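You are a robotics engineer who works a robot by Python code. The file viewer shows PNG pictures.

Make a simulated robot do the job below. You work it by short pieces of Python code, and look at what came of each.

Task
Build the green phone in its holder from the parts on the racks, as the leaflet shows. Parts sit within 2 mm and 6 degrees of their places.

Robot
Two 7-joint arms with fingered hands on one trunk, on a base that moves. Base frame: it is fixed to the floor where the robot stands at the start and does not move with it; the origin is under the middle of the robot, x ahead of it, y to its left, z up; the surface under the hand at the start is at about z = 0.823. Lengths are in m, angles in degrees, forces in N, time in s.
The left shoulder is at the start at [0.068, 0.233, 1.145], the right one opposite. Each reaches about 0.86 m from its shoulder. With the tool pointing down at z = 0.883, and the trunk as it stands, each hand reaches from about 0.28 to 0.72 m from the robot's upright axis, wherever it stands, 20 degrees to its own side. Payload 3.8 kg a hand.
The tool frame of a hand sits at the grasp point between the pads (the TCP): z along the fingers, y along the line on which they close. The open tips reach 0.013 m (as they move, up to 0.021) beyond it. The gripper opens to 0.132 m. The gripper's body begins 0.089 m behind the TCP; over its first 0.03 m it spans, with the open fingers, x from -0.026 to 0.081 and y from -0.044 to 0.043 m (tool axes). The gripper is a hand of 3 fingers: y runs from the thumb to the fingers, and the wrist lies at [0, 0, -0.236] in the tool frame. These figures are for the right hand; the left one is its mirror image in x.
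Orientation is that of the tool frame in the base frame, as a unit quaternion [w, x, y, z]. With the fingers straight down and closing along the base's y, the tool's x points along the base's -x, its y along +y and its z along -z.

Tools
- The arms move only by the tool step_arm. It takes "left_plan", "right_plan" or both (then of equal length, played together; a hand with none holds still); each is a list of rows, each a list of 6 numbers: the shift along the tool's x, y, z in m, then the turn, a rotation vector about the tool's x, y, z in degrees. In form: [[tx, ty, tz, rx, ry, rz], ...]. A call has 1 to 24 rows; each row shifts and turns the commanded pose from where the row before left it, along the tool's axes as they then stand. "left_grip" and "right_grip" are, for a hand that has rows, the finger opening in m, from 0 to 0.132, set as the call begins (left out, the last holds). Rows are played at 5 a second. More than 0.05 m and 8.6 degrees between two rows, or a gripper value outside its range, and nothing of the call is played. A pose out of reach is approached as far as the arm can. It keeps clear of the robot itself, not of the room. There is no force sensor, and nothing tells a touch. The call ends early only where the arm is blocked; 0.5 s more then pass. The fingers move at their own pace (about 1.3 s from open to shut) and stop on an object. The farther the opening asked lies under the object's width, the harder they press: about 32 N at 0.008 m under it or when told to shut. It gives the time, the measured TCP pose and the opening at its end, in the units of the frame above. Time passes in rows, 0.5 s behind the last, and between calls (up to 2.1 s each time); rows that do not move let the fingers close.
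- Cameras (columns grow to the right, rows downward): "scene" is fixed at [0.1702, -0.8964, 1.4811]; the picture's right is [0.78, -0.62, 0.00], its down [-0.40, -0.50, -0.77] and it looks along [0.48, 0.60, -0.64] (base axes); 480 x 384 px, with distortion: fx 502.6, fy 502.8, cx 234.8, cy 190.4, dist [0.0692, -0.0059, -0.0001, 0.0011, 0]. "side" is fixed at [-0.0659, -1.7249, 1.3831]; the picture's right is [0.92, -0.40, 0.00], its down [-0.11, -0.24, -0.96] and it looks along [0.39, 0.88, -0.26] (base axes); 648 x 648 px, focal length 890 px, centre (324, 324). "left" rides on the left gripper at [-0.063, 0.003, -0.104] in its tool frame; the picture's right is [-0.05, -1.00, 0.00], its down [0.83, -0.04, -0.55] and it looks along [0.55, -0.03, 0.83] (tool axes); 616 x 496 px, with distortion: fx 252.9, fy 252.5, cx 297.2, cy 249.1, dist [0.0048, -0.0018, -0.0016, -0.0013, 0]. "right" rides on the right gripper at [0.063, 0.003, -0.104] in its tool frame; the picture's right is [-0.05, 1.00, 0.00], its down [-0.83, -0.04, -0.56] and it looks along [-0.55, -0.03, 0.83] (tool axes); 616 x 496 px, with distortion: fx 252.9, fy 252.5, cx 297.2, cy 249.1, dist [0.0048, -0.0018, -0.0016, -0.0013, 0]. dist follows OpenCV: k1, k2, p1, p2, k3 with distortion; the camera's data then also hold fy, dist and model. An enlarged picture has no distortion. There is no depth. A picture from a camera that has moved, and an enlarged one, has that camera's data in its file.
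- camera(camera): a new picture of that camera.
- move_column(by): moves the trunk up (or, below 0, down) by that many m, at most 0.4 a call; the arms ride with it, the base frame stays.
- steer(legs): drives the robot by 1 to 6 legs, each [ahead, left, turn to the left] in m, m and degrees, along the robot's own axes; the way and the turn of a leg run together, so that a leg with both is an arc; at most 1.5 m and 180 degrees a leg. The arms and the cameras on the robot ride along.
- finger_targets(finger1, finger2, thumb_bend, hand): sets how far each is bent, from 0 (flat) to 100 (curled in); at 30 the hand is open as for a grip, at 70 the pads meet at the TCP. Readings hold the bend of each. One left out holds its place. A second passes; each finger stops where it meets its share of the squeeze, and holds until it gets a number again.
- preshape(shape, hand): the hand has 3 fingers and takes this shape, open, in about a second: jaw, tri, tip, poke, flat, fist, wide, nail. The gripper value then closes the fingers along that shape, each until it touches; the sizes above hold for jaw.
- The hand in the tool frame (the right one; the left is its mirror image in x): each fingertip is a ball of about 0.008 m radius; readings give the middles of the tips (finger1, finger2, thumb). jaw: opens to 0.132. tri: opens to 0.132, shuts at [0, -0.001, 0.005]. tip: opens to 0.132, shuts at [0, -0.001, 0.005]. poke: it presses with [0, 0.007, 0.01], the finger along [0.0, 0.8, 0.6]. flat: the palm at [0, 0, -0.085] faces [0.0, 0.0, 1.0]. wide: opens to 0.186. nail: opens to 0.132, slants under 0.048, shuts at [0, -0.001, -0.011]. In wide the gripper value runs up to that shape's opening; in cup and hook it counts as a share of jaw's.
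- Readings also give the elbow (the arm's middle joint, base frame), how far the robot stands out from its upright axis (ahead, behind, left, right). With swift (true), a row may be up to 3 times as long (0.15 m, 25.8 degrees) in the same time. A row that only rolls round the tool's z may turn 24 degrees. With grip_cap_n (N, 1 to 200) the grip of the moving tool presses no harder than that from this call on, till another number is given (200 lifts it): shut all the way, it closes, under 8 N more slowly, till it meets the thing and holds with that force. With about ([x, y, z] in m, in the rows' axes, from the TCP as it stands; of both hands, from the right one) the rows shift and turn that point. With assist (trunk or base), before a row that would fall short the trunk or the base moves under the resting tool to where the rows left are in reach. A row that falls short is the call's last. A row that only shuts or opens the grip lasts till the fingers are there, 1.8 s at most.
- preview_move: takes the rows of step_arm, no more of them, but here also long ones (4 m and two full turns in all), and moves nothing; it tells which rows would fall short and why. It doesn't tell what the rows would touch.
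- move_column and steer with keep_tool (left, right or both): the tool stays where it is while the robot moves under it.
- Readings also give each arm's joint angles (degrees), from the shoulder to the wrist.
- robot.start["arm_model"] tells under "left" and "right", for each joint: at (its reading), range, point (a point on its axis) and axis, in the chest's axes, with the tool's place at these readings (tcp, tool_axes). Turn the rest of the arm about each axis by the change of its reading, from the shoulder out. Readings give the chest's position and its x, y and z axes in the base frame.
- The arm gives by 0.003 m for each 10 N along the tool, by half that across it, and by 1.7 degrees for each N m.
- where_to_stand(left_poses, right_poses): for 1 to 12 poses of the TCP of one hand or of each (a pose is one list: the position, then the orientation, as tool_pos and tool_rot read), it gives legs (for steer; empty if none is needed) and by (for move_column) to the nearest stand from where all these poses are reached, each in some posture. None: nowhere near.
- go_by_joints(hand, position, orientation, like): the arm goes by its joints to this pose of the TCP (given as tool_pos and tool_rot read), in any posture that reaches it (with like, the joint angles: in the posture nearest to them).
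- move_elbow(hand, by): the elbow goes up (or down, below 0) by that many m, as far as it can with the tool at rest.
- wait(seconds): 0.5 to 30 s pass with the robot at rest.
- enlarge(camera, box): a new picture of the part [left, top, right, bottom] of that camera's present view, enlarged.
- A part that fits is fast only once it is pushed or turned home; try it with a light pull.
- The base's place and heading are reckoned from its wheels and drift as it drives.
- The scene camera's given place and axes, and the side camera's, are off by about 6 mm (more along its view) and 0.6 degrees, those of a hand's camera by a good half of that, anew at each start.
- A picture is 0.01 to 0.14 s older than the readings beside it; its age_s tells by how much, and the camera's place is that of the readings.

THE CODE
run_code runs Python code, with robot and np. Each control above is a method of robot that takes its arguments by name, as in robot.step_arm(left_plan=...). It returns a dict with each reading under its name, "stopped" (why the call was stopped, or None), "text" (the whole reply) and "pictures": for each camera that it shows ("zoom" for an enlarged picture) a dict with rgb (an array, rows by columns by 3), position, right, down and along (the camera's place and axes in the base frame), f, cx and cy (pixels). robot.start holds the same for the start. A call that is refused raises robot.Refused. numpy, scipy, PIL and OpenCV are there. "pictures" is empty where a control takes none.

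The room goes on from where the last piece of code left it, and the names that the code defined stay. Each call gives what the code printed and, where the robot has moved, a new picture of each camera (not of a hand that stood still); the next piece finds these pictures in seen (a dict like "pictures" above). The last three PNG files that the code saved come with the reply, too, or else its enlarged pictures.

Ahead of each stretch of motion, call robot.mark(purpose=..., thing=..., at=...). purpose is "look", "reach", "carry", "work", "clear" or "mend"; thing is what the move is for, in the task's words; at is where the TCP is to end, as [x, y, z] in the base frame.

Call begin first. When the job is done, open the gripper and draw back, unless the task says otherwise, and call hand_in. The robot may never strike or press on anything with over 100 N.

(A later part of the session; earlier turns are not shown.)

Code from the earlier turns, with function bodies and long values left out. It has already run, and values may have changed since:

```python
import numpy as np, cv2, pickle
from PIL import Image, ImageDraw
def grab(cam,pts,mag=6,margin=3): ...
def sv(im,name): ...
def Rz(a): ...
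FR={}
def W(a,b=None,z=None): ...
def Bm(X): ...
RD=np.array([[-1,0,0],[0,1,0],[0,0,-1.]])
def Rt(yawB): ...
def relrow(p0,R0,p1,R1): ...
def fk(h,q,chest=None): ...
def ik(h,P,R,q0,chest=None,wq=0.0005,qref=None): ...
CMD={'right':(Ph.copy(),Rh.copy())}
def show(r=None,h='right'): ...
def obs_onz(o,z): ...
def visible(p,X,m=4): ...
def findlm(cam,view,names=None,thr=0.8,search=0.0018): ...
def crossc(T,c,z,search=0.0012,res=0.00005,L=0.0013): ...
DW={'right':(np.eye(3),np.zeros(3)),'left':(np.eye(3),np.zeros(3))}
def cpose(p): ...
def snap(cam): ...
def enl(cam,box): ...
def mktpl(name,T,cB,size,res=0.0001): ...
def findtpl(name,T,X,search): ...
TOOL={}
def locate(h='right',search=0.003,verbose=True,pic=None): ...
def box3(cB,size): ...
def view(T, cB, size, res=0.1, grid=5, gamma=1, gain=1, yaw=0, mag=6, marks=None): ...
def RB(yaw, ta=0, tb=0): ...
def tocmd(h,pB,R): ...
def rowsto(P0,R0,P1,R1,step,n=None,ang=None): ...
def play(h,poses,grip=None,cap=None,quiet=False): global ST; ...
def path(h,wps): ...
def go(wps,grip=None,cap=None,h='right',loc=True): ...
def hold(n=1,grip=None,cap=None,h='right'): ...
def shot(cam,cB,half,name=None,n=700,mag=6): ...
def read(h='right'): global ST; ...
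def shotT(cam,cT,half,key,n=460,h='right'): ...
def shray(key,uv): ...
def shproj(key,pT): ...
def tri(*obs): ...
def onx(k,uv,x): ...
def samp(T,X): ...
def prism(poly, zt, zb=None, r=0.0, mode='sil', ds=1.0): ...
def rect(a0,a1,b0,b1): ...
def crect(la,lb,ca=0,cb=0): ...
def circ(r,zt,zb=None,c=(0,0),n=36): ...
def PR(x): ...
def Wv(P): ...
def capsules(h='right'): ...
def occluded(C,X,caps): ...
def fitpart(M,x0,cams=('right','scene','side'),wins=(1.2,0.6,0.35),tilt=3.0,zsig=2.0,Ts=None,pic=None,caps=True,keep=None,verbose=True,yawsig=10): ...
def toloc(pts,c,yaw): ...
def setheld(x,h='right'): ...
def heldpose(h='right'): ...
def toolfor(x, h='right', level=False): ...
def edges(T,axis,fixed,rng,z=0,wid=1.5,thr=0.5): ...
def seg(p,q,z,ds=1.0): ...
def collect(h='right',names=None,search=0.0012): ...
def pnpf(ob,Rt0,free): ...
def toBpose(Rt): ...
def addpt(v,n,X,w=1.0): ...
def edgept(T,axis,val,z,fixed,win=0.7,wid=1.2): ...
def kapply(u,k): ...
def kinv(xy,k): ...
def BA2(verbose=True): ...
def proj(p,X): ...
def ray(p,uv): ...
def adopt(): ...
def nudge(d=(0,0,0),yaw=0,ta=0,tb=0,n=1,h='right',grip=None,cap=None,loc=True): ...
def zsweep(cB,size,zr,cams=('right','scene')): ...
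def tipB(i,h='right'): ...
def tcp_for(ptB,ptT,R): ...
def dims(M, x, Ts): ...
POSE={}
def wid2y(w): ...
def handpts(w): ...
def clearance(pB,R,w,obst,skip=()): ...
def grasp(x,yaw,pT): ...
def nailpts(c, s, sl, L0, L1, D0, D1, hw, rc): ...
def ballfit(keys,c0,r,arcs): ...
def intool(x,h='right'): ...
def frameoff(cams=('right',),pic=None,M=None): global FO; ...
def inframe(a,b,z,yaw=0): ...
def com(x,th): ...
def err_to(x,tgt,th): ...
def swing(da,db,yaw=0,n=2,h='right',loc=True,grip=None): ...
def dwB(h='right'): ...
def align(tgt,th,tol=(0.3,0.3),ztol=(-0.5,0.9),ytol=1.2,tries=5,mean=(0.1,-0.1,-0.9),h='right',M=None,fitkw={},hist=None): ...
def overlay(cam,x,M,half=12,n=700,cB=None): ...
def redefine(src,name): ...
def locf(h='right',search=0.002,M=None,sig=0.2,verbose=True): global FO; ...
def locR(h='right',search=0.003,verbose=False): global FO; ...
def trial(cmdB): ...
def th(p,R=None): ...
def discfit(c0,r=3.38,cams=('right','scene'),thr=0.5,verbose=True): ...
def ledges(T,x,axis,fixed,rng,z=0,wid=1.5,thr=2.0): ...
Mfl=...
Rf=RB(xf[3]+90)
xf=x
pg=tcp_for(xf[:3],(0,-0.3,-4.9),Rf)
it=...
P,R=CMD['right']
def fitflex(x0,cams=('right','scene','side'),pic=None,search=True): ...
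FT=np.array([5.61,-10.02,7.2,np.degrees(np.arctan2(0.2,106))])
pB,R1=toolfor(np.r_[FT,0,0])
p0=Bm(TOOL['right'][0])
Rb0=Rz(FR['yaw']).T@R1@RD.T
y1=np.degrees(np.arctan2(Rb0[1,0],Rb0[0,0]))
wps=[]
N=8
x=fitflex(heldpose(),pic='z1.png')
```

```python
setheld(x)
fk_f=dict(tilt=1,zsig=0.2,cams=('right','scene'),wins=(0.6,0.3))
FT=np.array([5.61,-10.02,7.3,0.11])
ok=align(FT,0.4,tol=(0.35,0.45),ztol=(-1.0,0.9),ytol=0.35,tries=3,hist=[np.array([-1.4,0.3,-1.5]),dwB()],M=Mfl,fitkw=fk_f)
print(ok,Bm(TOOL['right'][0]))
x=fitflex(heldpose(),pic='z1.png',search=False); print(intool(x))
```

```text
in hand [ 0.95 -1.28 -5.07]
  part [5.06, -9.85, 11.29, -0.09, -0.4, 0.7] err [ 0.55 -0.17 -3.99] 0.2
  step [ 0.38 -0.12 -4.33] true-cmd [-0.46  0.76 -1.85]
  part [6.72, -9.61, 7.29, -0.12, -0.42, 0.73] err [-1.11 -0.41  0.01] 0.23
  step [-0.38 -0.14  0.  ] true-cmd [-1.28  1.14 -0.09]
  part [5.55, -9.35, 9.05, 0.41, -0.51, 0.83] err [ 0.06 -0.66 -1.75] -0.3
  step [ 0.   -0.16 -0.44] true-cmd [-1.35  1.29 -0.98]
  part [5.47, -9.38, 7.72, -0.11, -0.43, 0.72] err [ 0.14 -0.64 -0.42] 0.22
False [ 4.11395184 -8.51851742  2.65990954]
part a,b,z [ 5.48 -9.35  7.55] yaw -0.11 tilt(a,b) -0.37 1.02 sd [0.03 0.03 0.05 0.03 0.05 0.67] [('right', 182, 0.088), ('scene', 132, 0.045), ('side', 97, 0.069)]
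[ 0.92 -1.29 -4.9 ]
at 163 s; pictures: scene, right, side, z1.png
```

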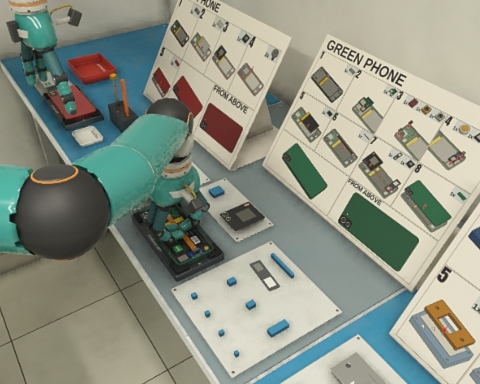

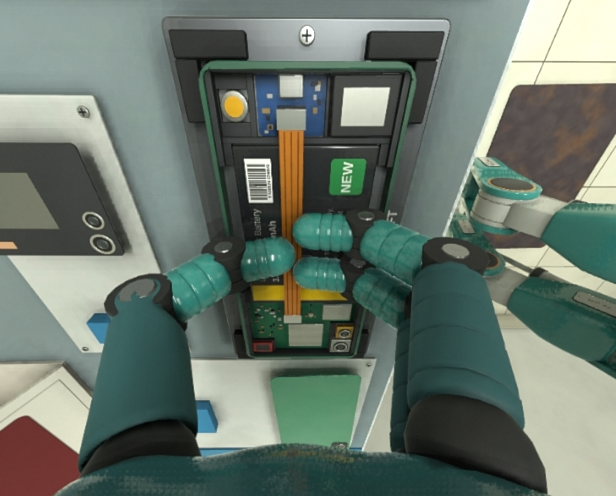

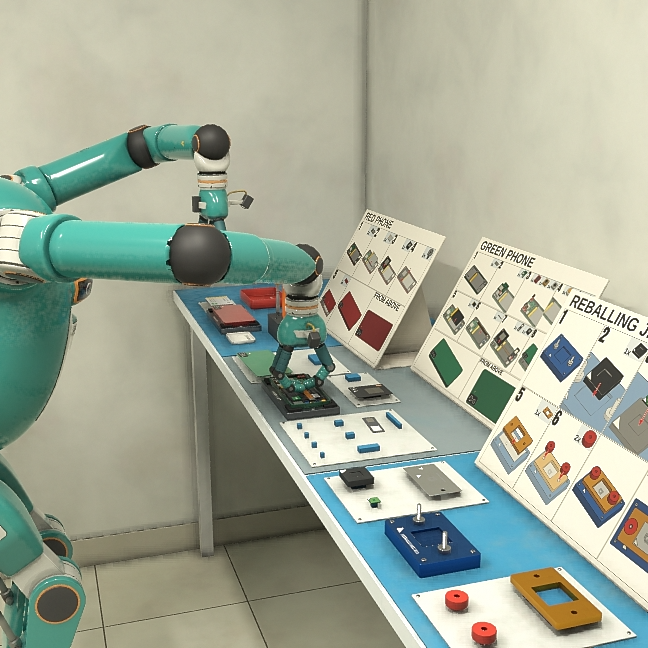

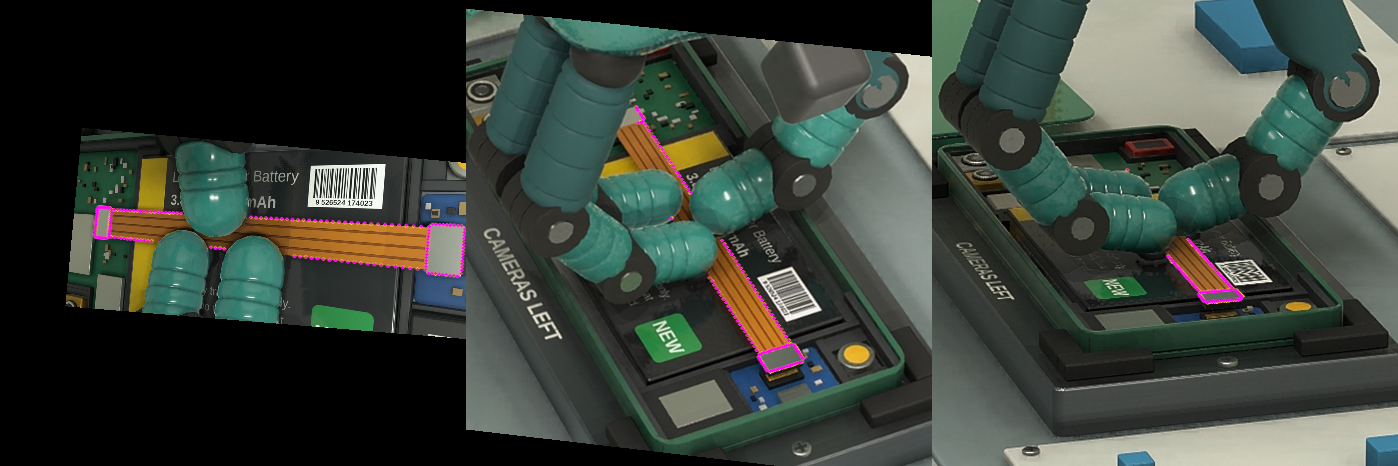

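```python
setheld(x)
for k in range(2):
    e,ey=err_to(heldpose(),FT,0.4); print(e,ey)
    if abs(e[0])<0.4 and abs(e[1])<0.42: break
    nudge((e[0]*0.7,e[1]*0.95,min(0,e[2])*0.8-0.1))
e,ey=err_to(heldpose(),FT,0.4); print(e,ey,np.round(heldpose(),2))
if abs(e[0])<0.45 and abs(e[1])<0.45:
    hold(1,grip=0.010)
    locate(search=0.002)
    x=fitflex(np.r_[FT[:2],5.2,FT[3],0,0],pic='z1.png')
    sv(np.hstack([shot('scene',(5.7,-63,4),10),shot('scene',(5.5,43,4),10)]),'z2.png')
    sv(np.hstack([shot('right',(5.7,-63,4),10),shot('right',(5.5,43,4),10)]),'z3.png')
```

```text
in hand [ 0.92 -1.29 -4.9 ]
[ 0.14 -0.67 -0.25] 0.22
t 163.5 stop None B [  2.51 -11.79   2.45] cmd [  5.56 -10.45   3.34] roterr [-0.32  0.01  0.19] w 0.0 bend [75.0, 75.0, 88.0] tips [[0.0121, 0.0066, -0.0105], [-0.0125, 0.0062, -0.0111], [0.0004, -0.009, -0.0121]] q [90.3, 76.2, -76.7, 98.1, -88.0, 77.3, 44.9] chest [0.0237, 0.0006, 1.1274]
true TCP B [ 4.5  -9.91  2.5 ] yaw 93.46 tilt(b,a) 0.28 -0.10 | true-cmd [-1.06  0.54 -0.84] | sd [0.04 0.04 0.08] B2:1.3 B4:1.0 L2:1.5 H1:0.6 P1:0.8 P2:0.5 SH2:0.9
[-0.25  0.72 -0.09] 0.18
t 163.8 stop None B [  2.61 -11.78   2.45] cmd [ 5.39 -9.76  3.17] roterr [-0.32  0.01  0.19] w 0.0 bend [75.0, 75.0, 88.0] tips [[0.0121, 0.0066, -0.0105], [-0.0125, 0.0062, -0.0111], [0.0004, -0.009, -0.0121]] q [90.3, 76.2, -76.7, 98.1, -88.0, 77.3, 44.9] chest [0.0237, 0.0006, 1.1274]
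true TCP B [ 4.51 -9.92  2.51] yaw 93.44 tilt(b,a) 0.28 -0.08 | true-cmd [-0.87 -0.16 -0.66] | sd [0.04 0.04 0.08] B2:1.2 B4:1.1 L2:1.5 H1:0.7 P1:0.6 P2:0.4 SH2:0.9
[-0.26  0.73 -0.1 ] 0.2 [  5.88 -10.75   7.4   -0.09  -0.36   1.02]
at 164 s; pictures: scene, side, 3886_zoom.png, 3887_zoom.png, 3888_zoom.png
```

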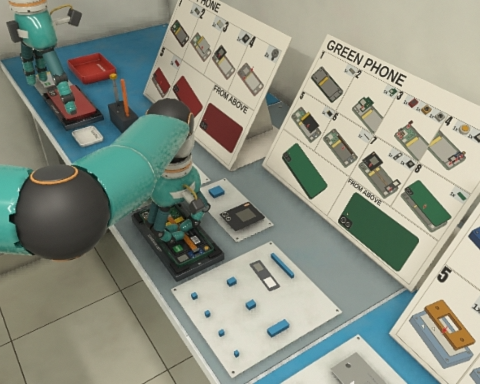

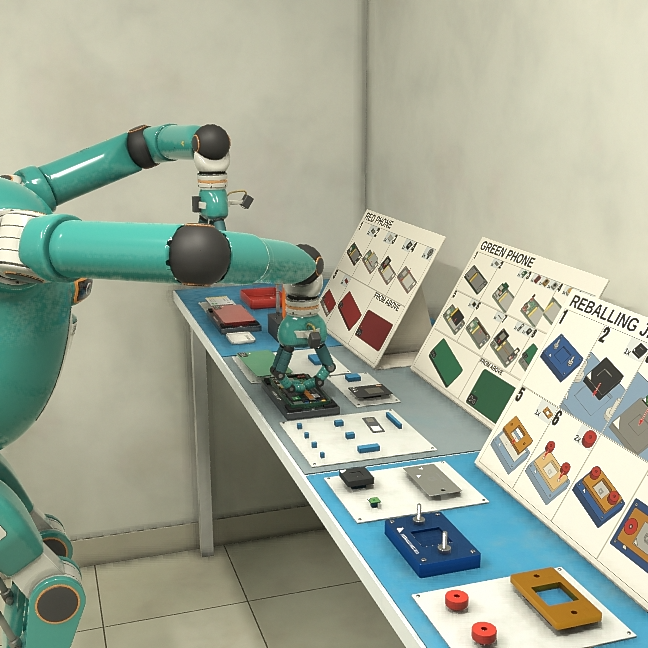

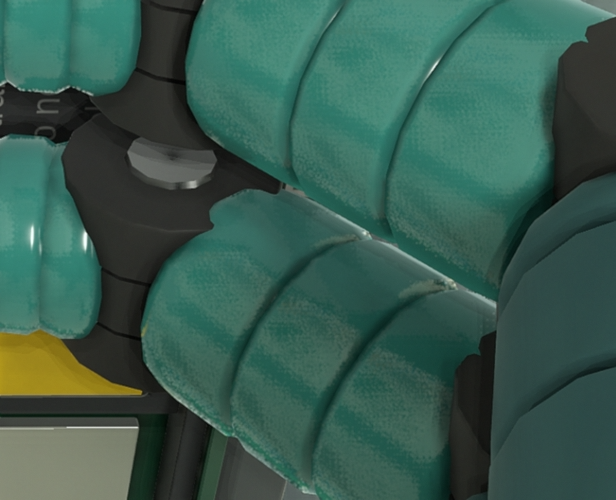

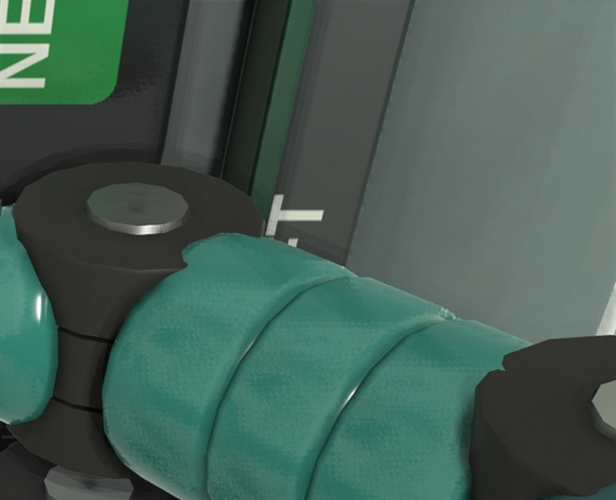

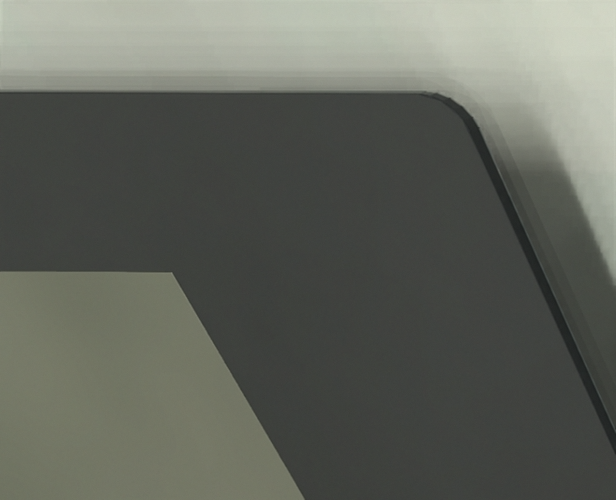

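```python
ok=False
for k in range(2):
    P,R=CMD['right']; c=np.array([5.35,-9.95,3.2])
    play('right',[(W(c+[0,0,1.3]),R),(W(c),R)],quiet=True); locate(search=0.002)
    e,ey=err_to(heldpose(),FT,0.4); print(e,ey)
    if abs(e[0])<0.5 and abs(e[1])<0.5: ok=True; break
if ok:
    hold(1,grip=0.010)
    locate(search=0.002)
    x=fitflex(np.r_[FT[:2],5.2,FT[3],0,0],pic='z1.png')
sv(np.hstack([shot('scene',(5.7,-63,4),10),shot('scene',(5.5,43,4),10)]),'z2.png')
sv(np.hstack([shot('right',(5.7,-63,4),10),shot('right',(5.5,43,4),10)]),'z3.png')
```

```text
true TCP B [  4.51 -10.07   2.55] yaw 93.44 tilt(b,a) 0.26 -0.10 | true-cmd [-0.84 -0.12 -0.65] | sd [0.04 0.04 0.08] B2:1.1 B4:1.5 L2:1.4 H1:0.4 P1:0.5 P2:0.5 SH2:0.8
[-0.25  0.88 -0.15] 0.2
true TCP B [ 3.57 -9.44  3.27] yaw 93.44 tilt(b,a) 0.29 -0.09 | true-cmd [-1.78  0.51  0.07] | sd [0.04 0.04 0.08] B2:1.4 B4:1.4 L2:1.4 H1:0.4 P1:0.5 P2:0.5 SH2:0.6
[ 0.68  0.25 -0.86] 0.19
at 165 s; pictures: scene, side, z2.png, z3.png
```

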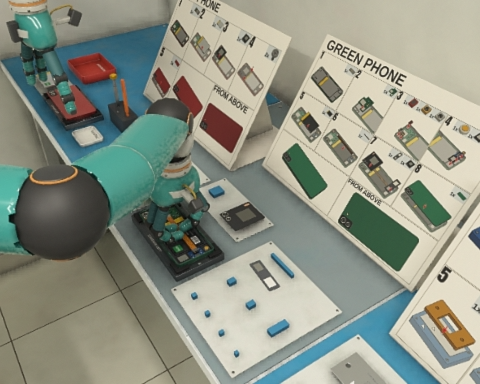

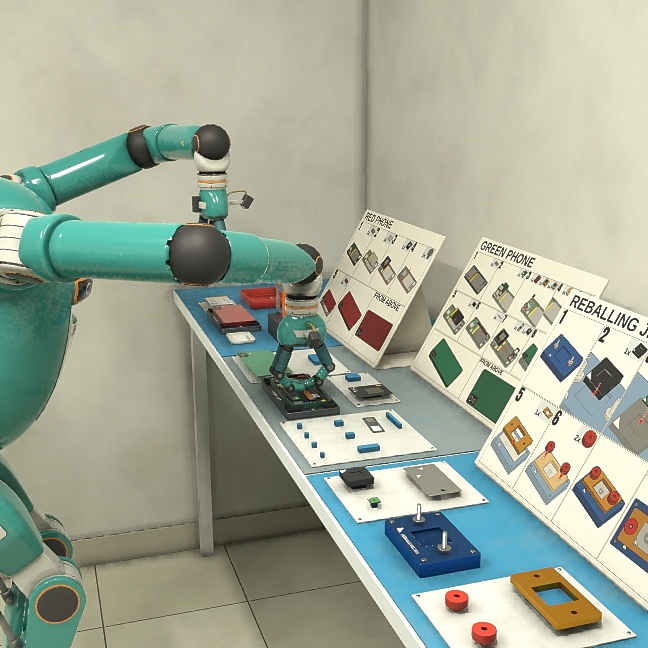

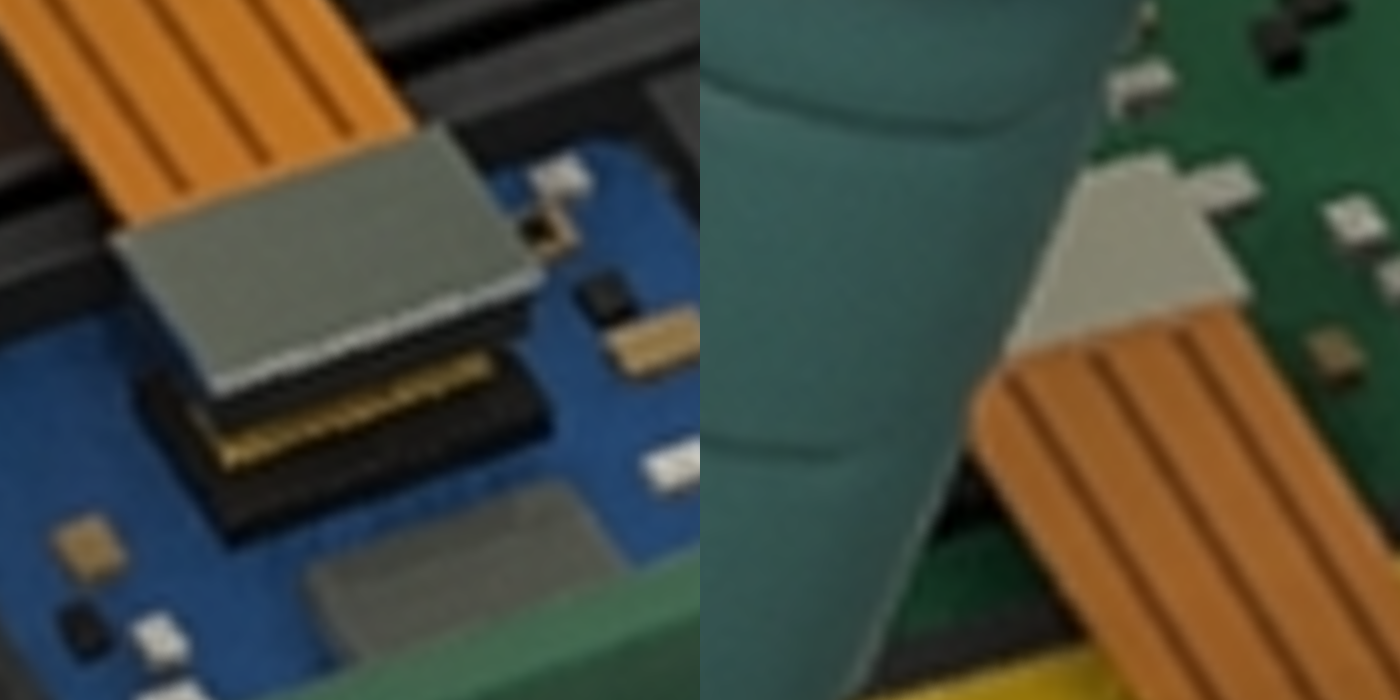

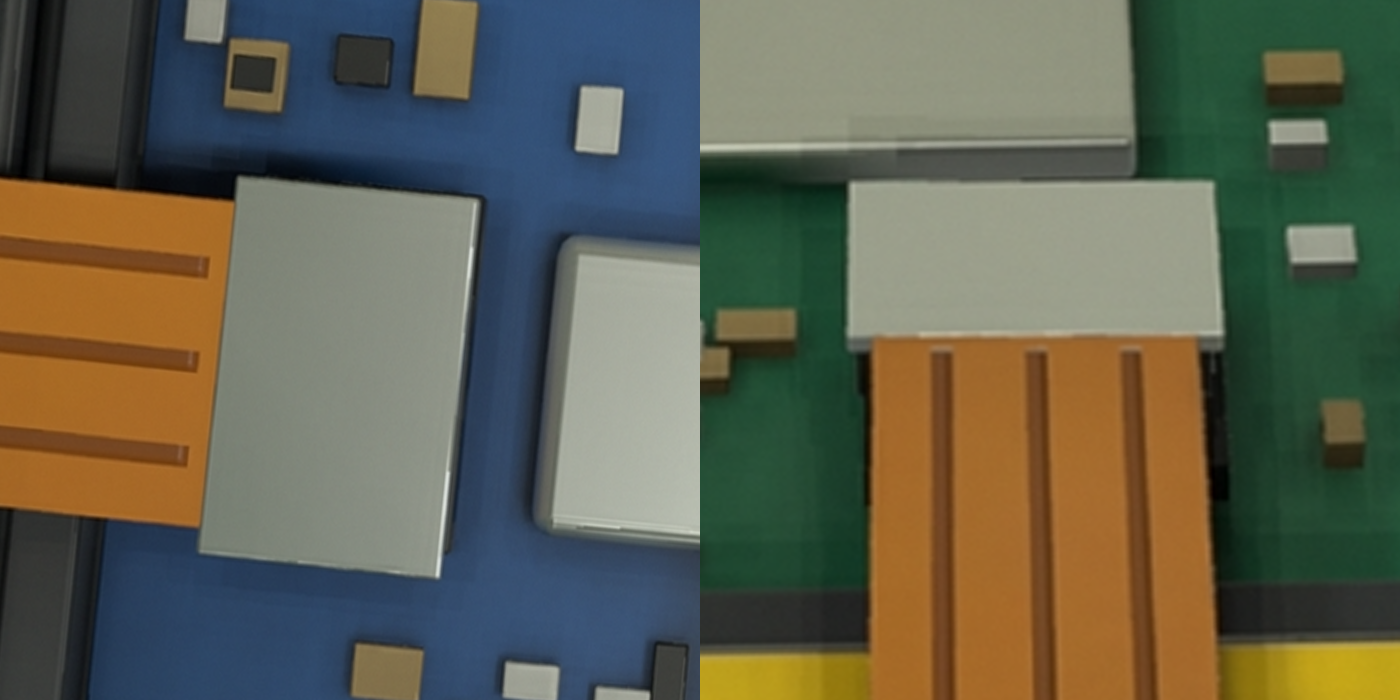

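```python
nudge((0.3,0.1,-1.0))
e,ey=err_to(heldpose(),FT,0.4); print(e,ey)
if abs(e[0])<0.55 and abs(e[1])<0.55:
    hold(1,grip=0.010)
    locate(search=0.002)
    x=fitflex(np.r_[FT[:2],5.2,FT[3],0,0],pic='z1.png')
sv(np.hstack([shot('scene',(5.7,-63,4),10),shot('scene',(5.5,43,4),10)]),'z2.png')
sv(np.hstack([shot('right',(5.7,-63,4),10),shot('right',(5.5,43,4),10)]),'z3.png')
```

```text
t 165.5 stop None B [  3.57 -10.37   4.05] cmd [ 5.65 -9.85  2.2 ] roterr [-0.32  0.01  0.19] w 0.0 bend [75.0, 75.0, 88.0] tips [[0.0121, 0.0066, -0.0105], [-0.0125, 0.0062, -0.0111], [0.0004, -0.009, -0.0121]] q [90.3, 76.2, -76.6, 98.1, -88.0, 77.3, 44.9] chest [0.0237, 0.0006, 1.1274]
true TCP B [  4.46 -10.01   2.59] yaw 93.43 tilt(b,a) 0.26 -0.09 | true-cmd [-1.19 -0.16  0.39] | sd [0.04 0.04 0.08] B2:1.0 B4:1.2 L2:1.4 H1:0.5 P1:1.1 P2:0.2 SH2:1.1
[-0.21  0.82 -0.19] 0.21
at 166 s; pictures: scene, side, z2.png, z3.png
```

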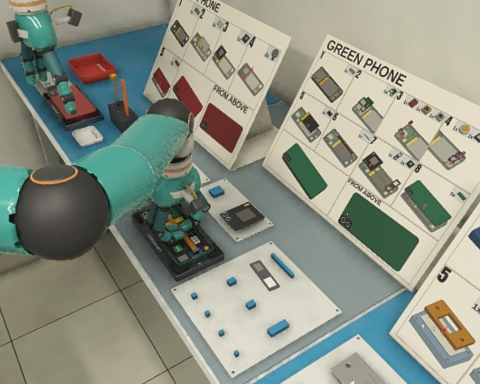

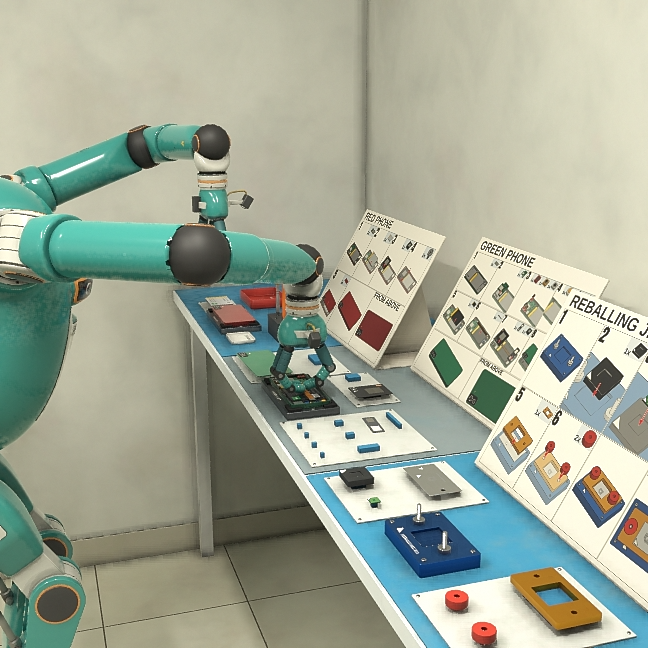

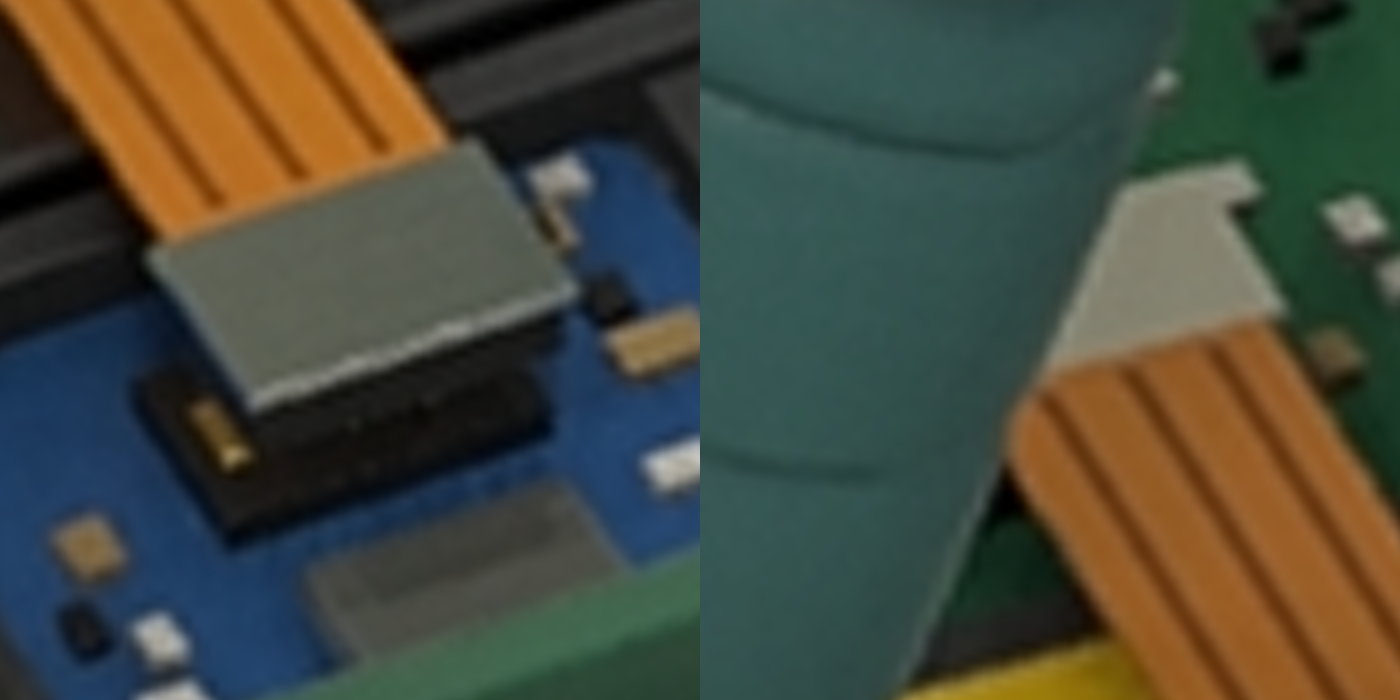

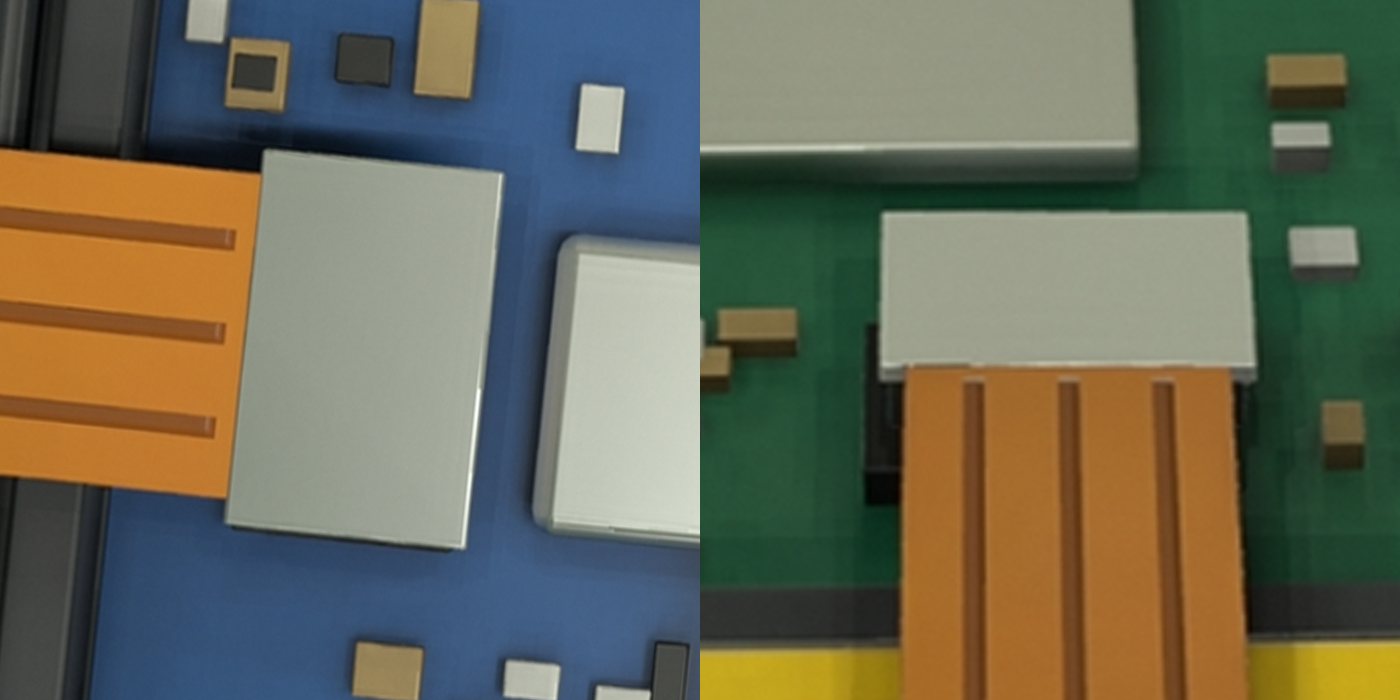

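```python
nudge((-0.1,0.7,0.5))
e,ey=err_to(heldpose(),FT,0.4); print(e,ey)
if abs(e[0])<0.7 and abs(e[1])<0.7:
    hold(1,grip=0.010)
    locate(search=0.002)
    x=fitflex(np.r_[FT[:2],5.2,FT[3],0,0],pic='z1.png')
sv(np.hstack([shot('scene',(5.7,-63,4),10),shot('scene',(5.5,43,4),10)]),'z2.png')
sv(np.hstack([shot('right',(5.7,-63,4),10),shot('right',(5.5,43,4),10)]),'z3.png')
```

```text
t 166.0 stop None B [ 3.45 -9.18  3.15] cmd [ 5.55 -9.15  2.7 ] roterr [-0.32  0.01  0.19] w 0.0 bend [75.0, 75.0, 88.0] tips [[0.0121, 0.0066, -0.0105], [-0.0125, 0.0062, -0.0111], [0.0004, -0.009, -0.0121]] q [90.3, 76.1, -76.6, 98.2, -88.1, 77.3, 45.1] chest [0.0237, 0.0006, 1.1274]
true TCP B [ 4.09 -8.69  2.3 ] yaw 93.42 tilt(b,a) 0.29 -0.10 | true-cmd [-1.46  0.46 -0.4 ] | sd [0.04 0.04 0.08] B2:1.0 B4:1.3 L2:1.5 H1:0.6 P1:0.9 P2:0.1 SH2:1.0
[ 0.16 -0.5   0.11] 0.22
t 167.3 stop None B [ 3.44 -9.08  3.35] cmd [ 5.55 -9.15  2.7 ] roterr [-0.32  0.01  0.19] w 0.0111 bend [72.0, 72.0, 56.0] tips [[0.0121, 0.0134, -0.0115], [-0.0116, 0.0135, -0.0107], [-0.0004, -0.0154, -0.0125]] q [90.3, 76.1, -76.6, 98.2, -88.1, 77.3, 45.1] chest [0.0237, 0.0006, 1.1274]
true TCP B [ 4.15 -8.64  2.46] yaw 93.44 tilt(b,a) 0.28 -0.09 | true-cmd [-1.4   0.51 -0.24] | sd [0.04 0.04 0.08] B2:1.2 B4:1.2 L2:1.5 H1:0.5 P1:1.0 P2:0.5 SH2:1.0
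part a,b,z [  5.42 -10.23   4.99] yaw 0.17 tilt(a,b) -0.15 -1.50 sd [0.02 0.05 0.07 0.04 0.06 0.95] [('right', 125, 0.04), ('scene', 123, 0.079), ('side', 137, 0.282)]
at 167 s; pictures: scene, right, side, z1.png, z2.png, z3.png
```

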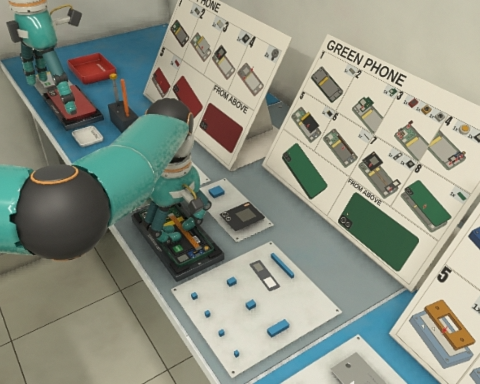

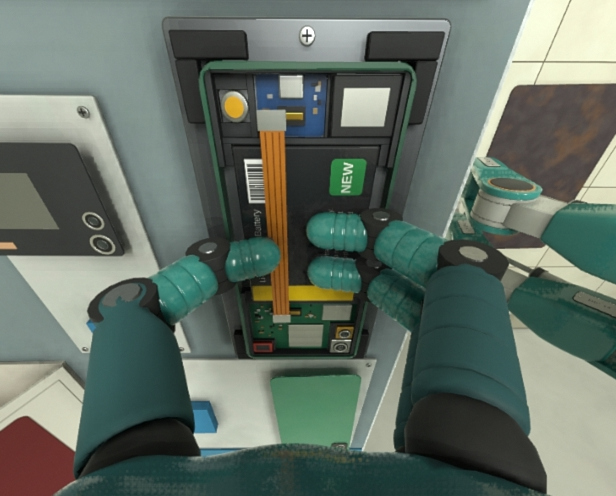

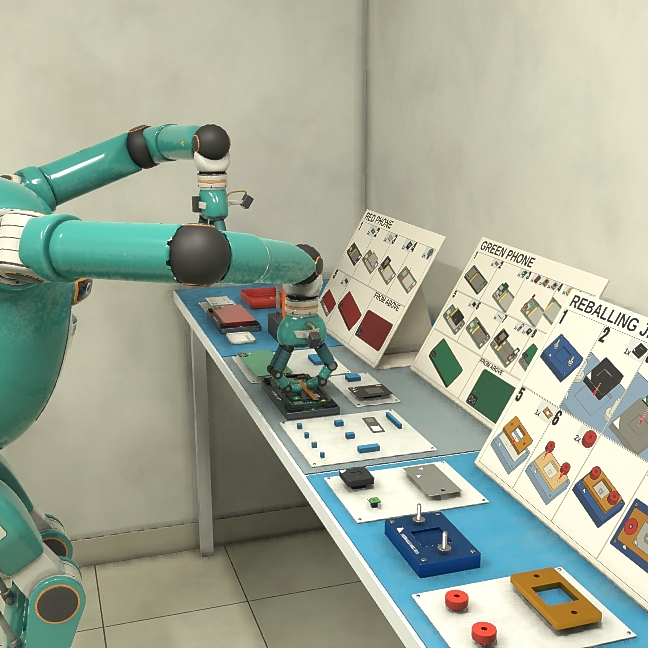

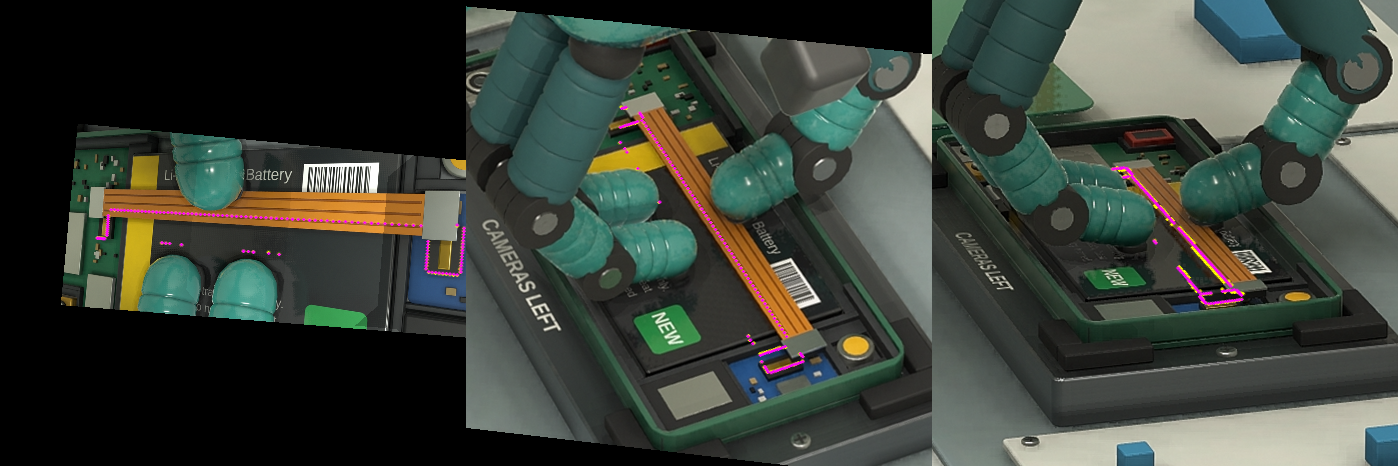

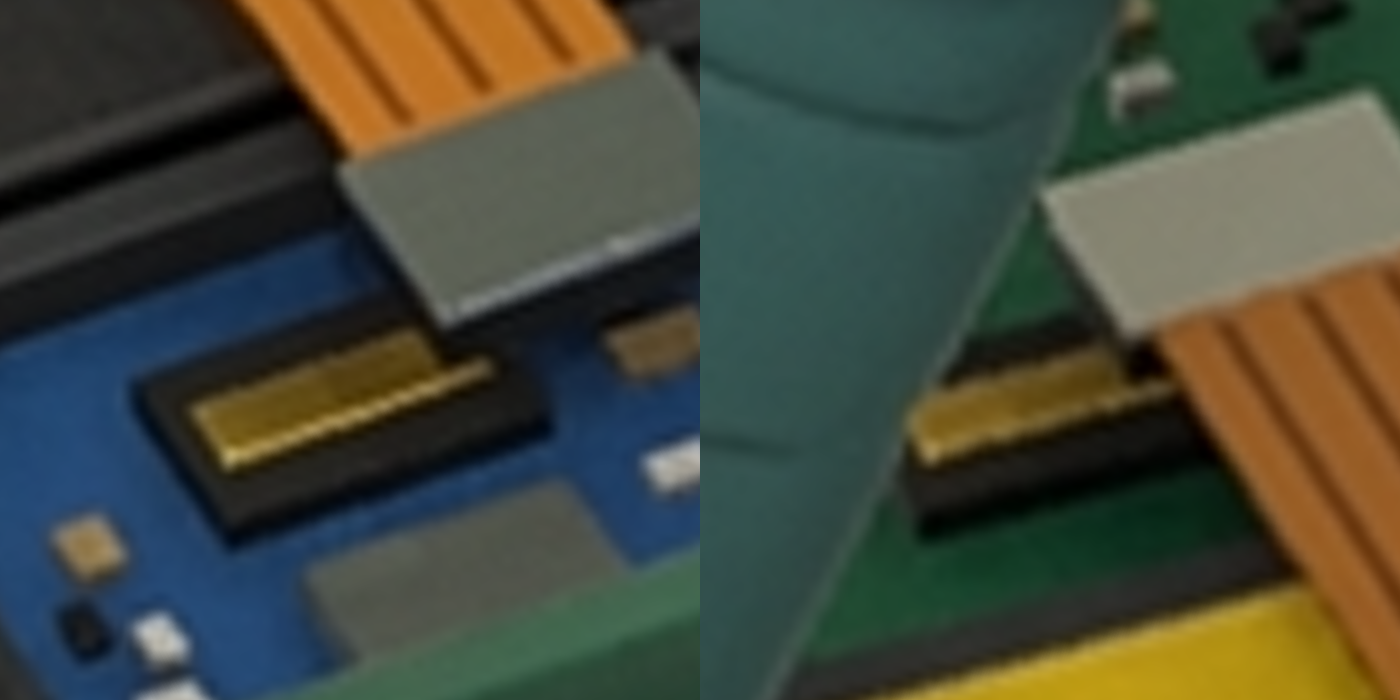

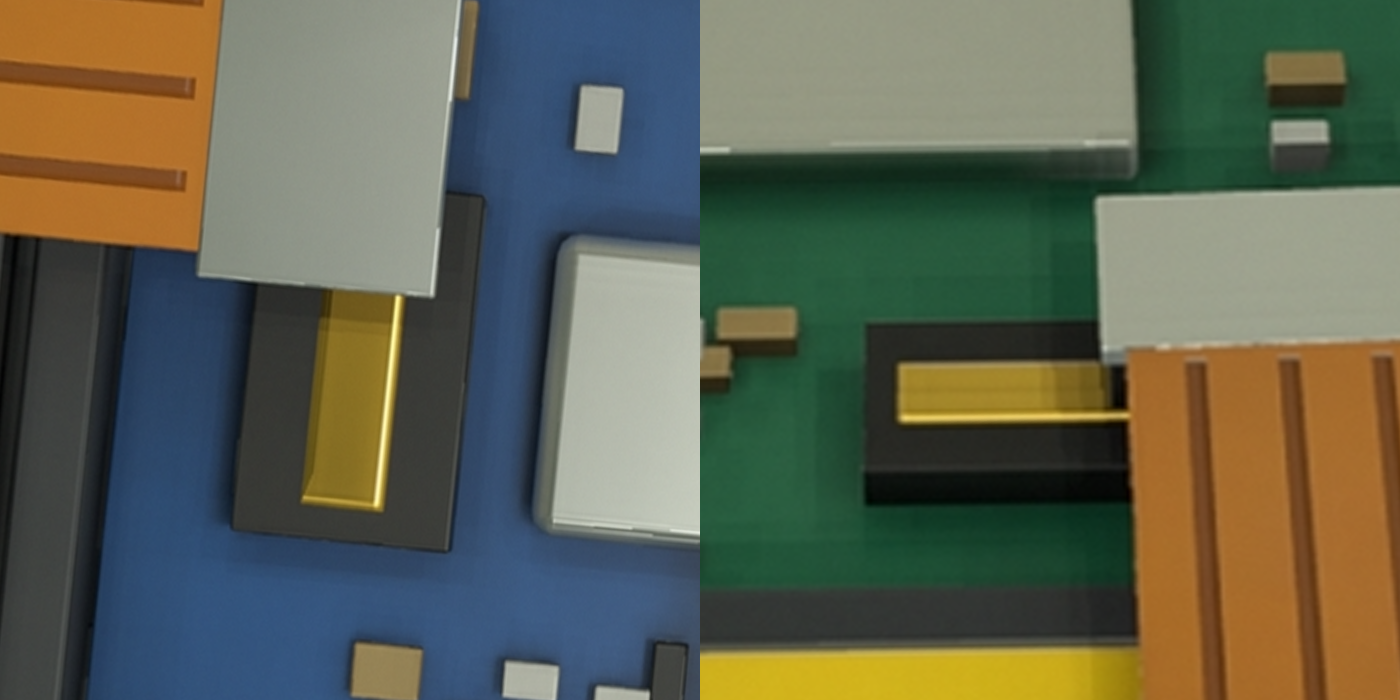

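```python
x=fitflex(np.array([12.5,-9.5,7.3,0.5,0,0]),pic='z1.png'); print(intool(x))
r=robot.wait(seconds=3); ST=r
locate(search=0.002)
x2=fitflex(x,search=False); print(intool(x2))
sv(np.hstack([shot('side',(17,-9,8),11),shot('scene',(17,-9,8),11)]),'z2.png')
sv(np.hstack([shot('side',(12,-63,6),11),shot('right',(17,-9,8),13)]),'z3.png')
```

```text
part a,b,z [12.29 -9.09  6.7 ] yaw 0.26 tilt(a,b) -0.21 -0.50 sd [0.02 0.04 0.05 0.03 0.05 0.53] [('right', 210, 0.091), ('scene', 212, 0.045), ('side', 199, 0.08)]
[ 0.95 -8.08 -4.29]
true TCP B [ 4.16 -8.64  2.45] yaw 93.44 tilt(b,a) 0.27 -0.09 | true-cmd [-1.39  0.51 -0.25] | sd [0.04 0.04 0.08] B2:1.4 B4:1.3 L2:1.5 H1:0.5 P1:0.7 P2:0.7 SH2:0.8
part a,b,z [12.52 -9.13  6.21] yaw 0.20 tilt(a,b) -0.17 -0.89 sd [0.02 0.04 0.05 0.04 0.05 0.72] [('right', 143, 0.037), ('scene', 167, 0.058), ('side', 171, 0.143)]
[ 1.   -8.29 -3.8 ]
at 170 s; pictures: scene, side, z1.png, z2.png, z3.png
```

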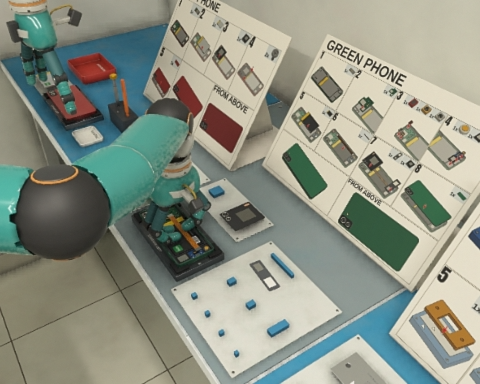

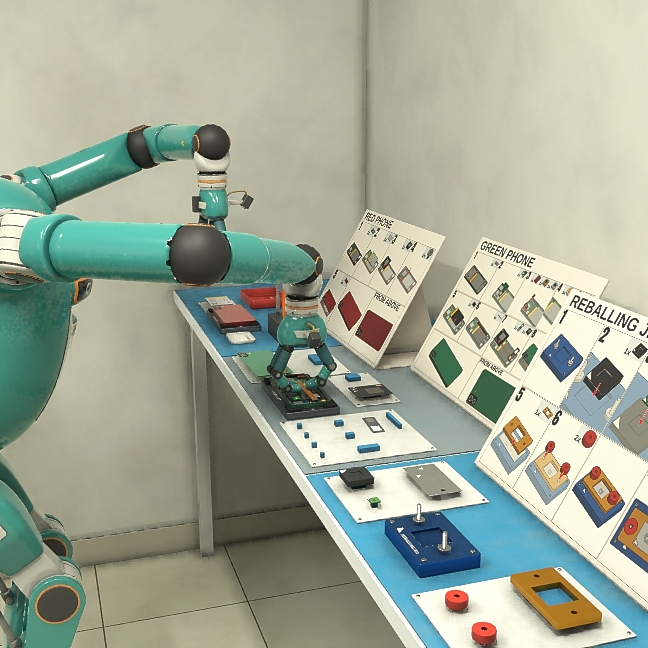

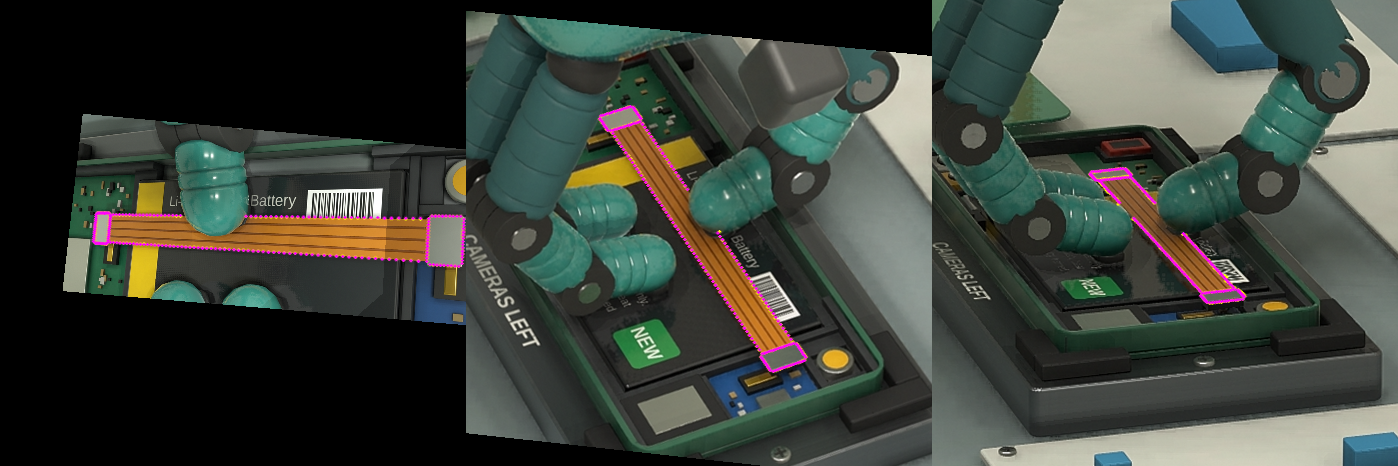

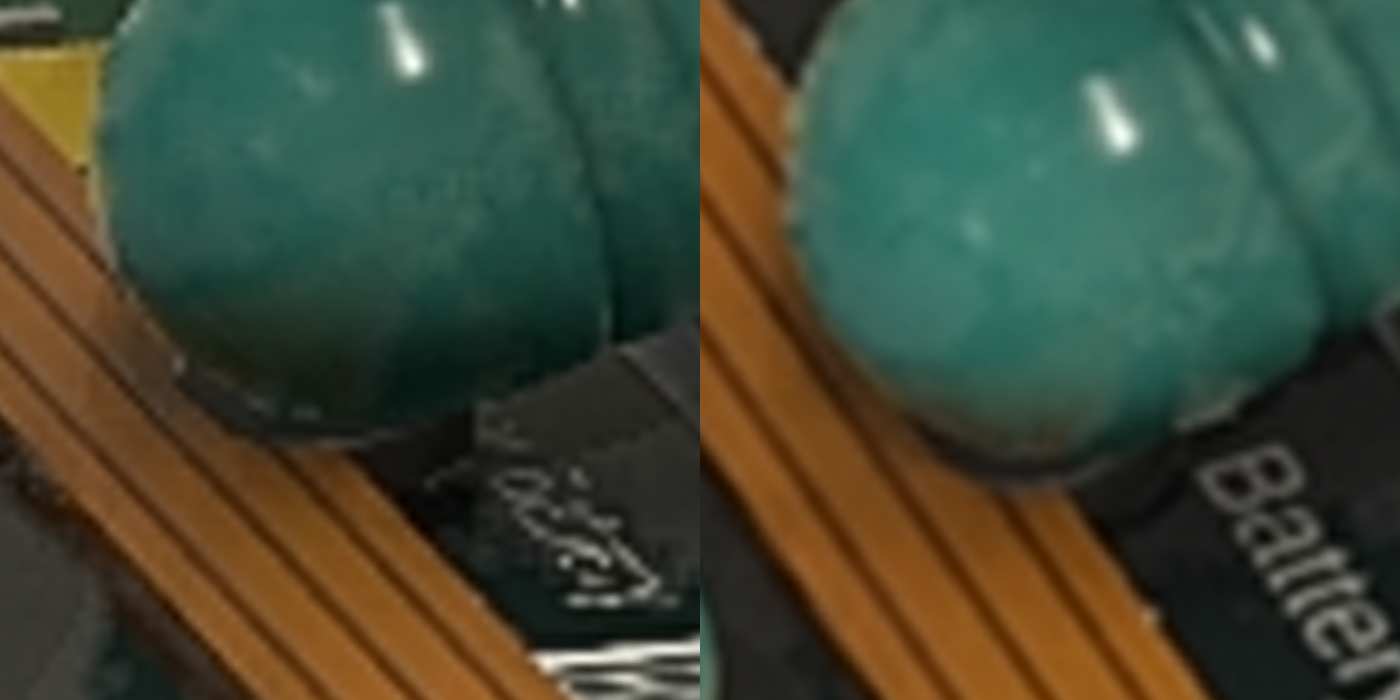

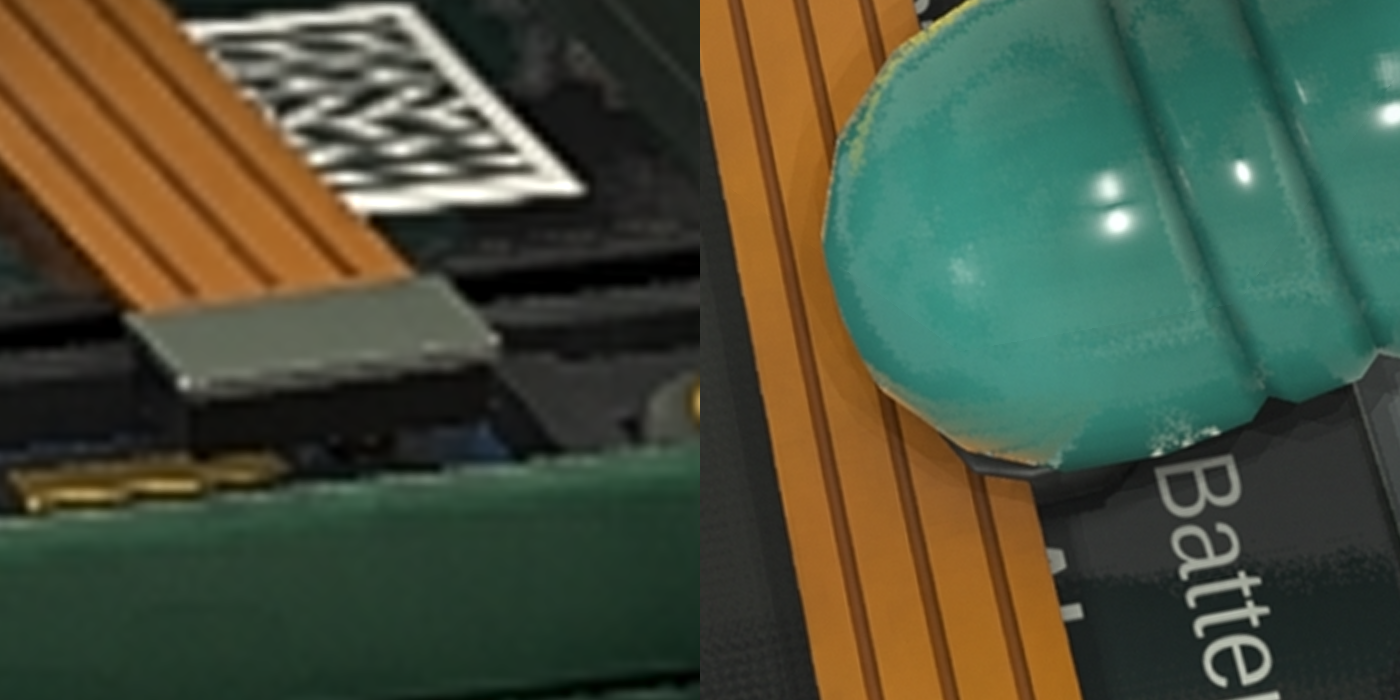

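```python
import inspect
locate()
xf=fitflex(np.array([12.5,-9.1,6.2,0.26,0,0]))
print(intool(xf))
ims=[shot('scene',(8,-10,5),70),shot('side',(8,-10,5),70)]
sv(np.hstack(ims),'z1.png')
ims=[shot('scene',(12,-9,6),16),shot('side',(12,-9,6),16)]
sv(np.hstack(ims),'z2.png')
p=robot.camera(camera='right')['pictures']['right']; Image.fromarray(p['rgb']).resize((1232,992),Image.LANCZOS).save('z3.png')
print(np.unique(np.round(Mfl[:,2:4],2),axis=0), Mfl[:,:2].min(0), Mfl[:,:2].max(0))
```

```text
true TCP B [ 4.15 -8.63  2.46] yaw 93.44 tilt(b,a) 0.27 -0.09 | true-cmd [-1.4   0.52 -0.24] | sd [0.04 0.04 0.08] B2:1.2 B4:1.5 L2:1.4 H1:0.4 P1:0.2 P2:0.2 SH2:0.8
part a,b,z [10.81 -9.16  6.23] yaw 0.25 tilt(a,b) -0.18 -0.53 sd [0.02 0.04 0.05 0.03 0.05 0.56] [('right', 209, 0.082), ('scene', 204, 0.044), ('side', 174, 0.09)]
[ 0.93 -6.59 -3.8 ]
[[ 0.  -0.4]
 [ 0.   0. ]] [ -5.2  -56.35] [ 5.2  56.35]
at 170 s; pictures: z1.png, z2.png, z3.png
```

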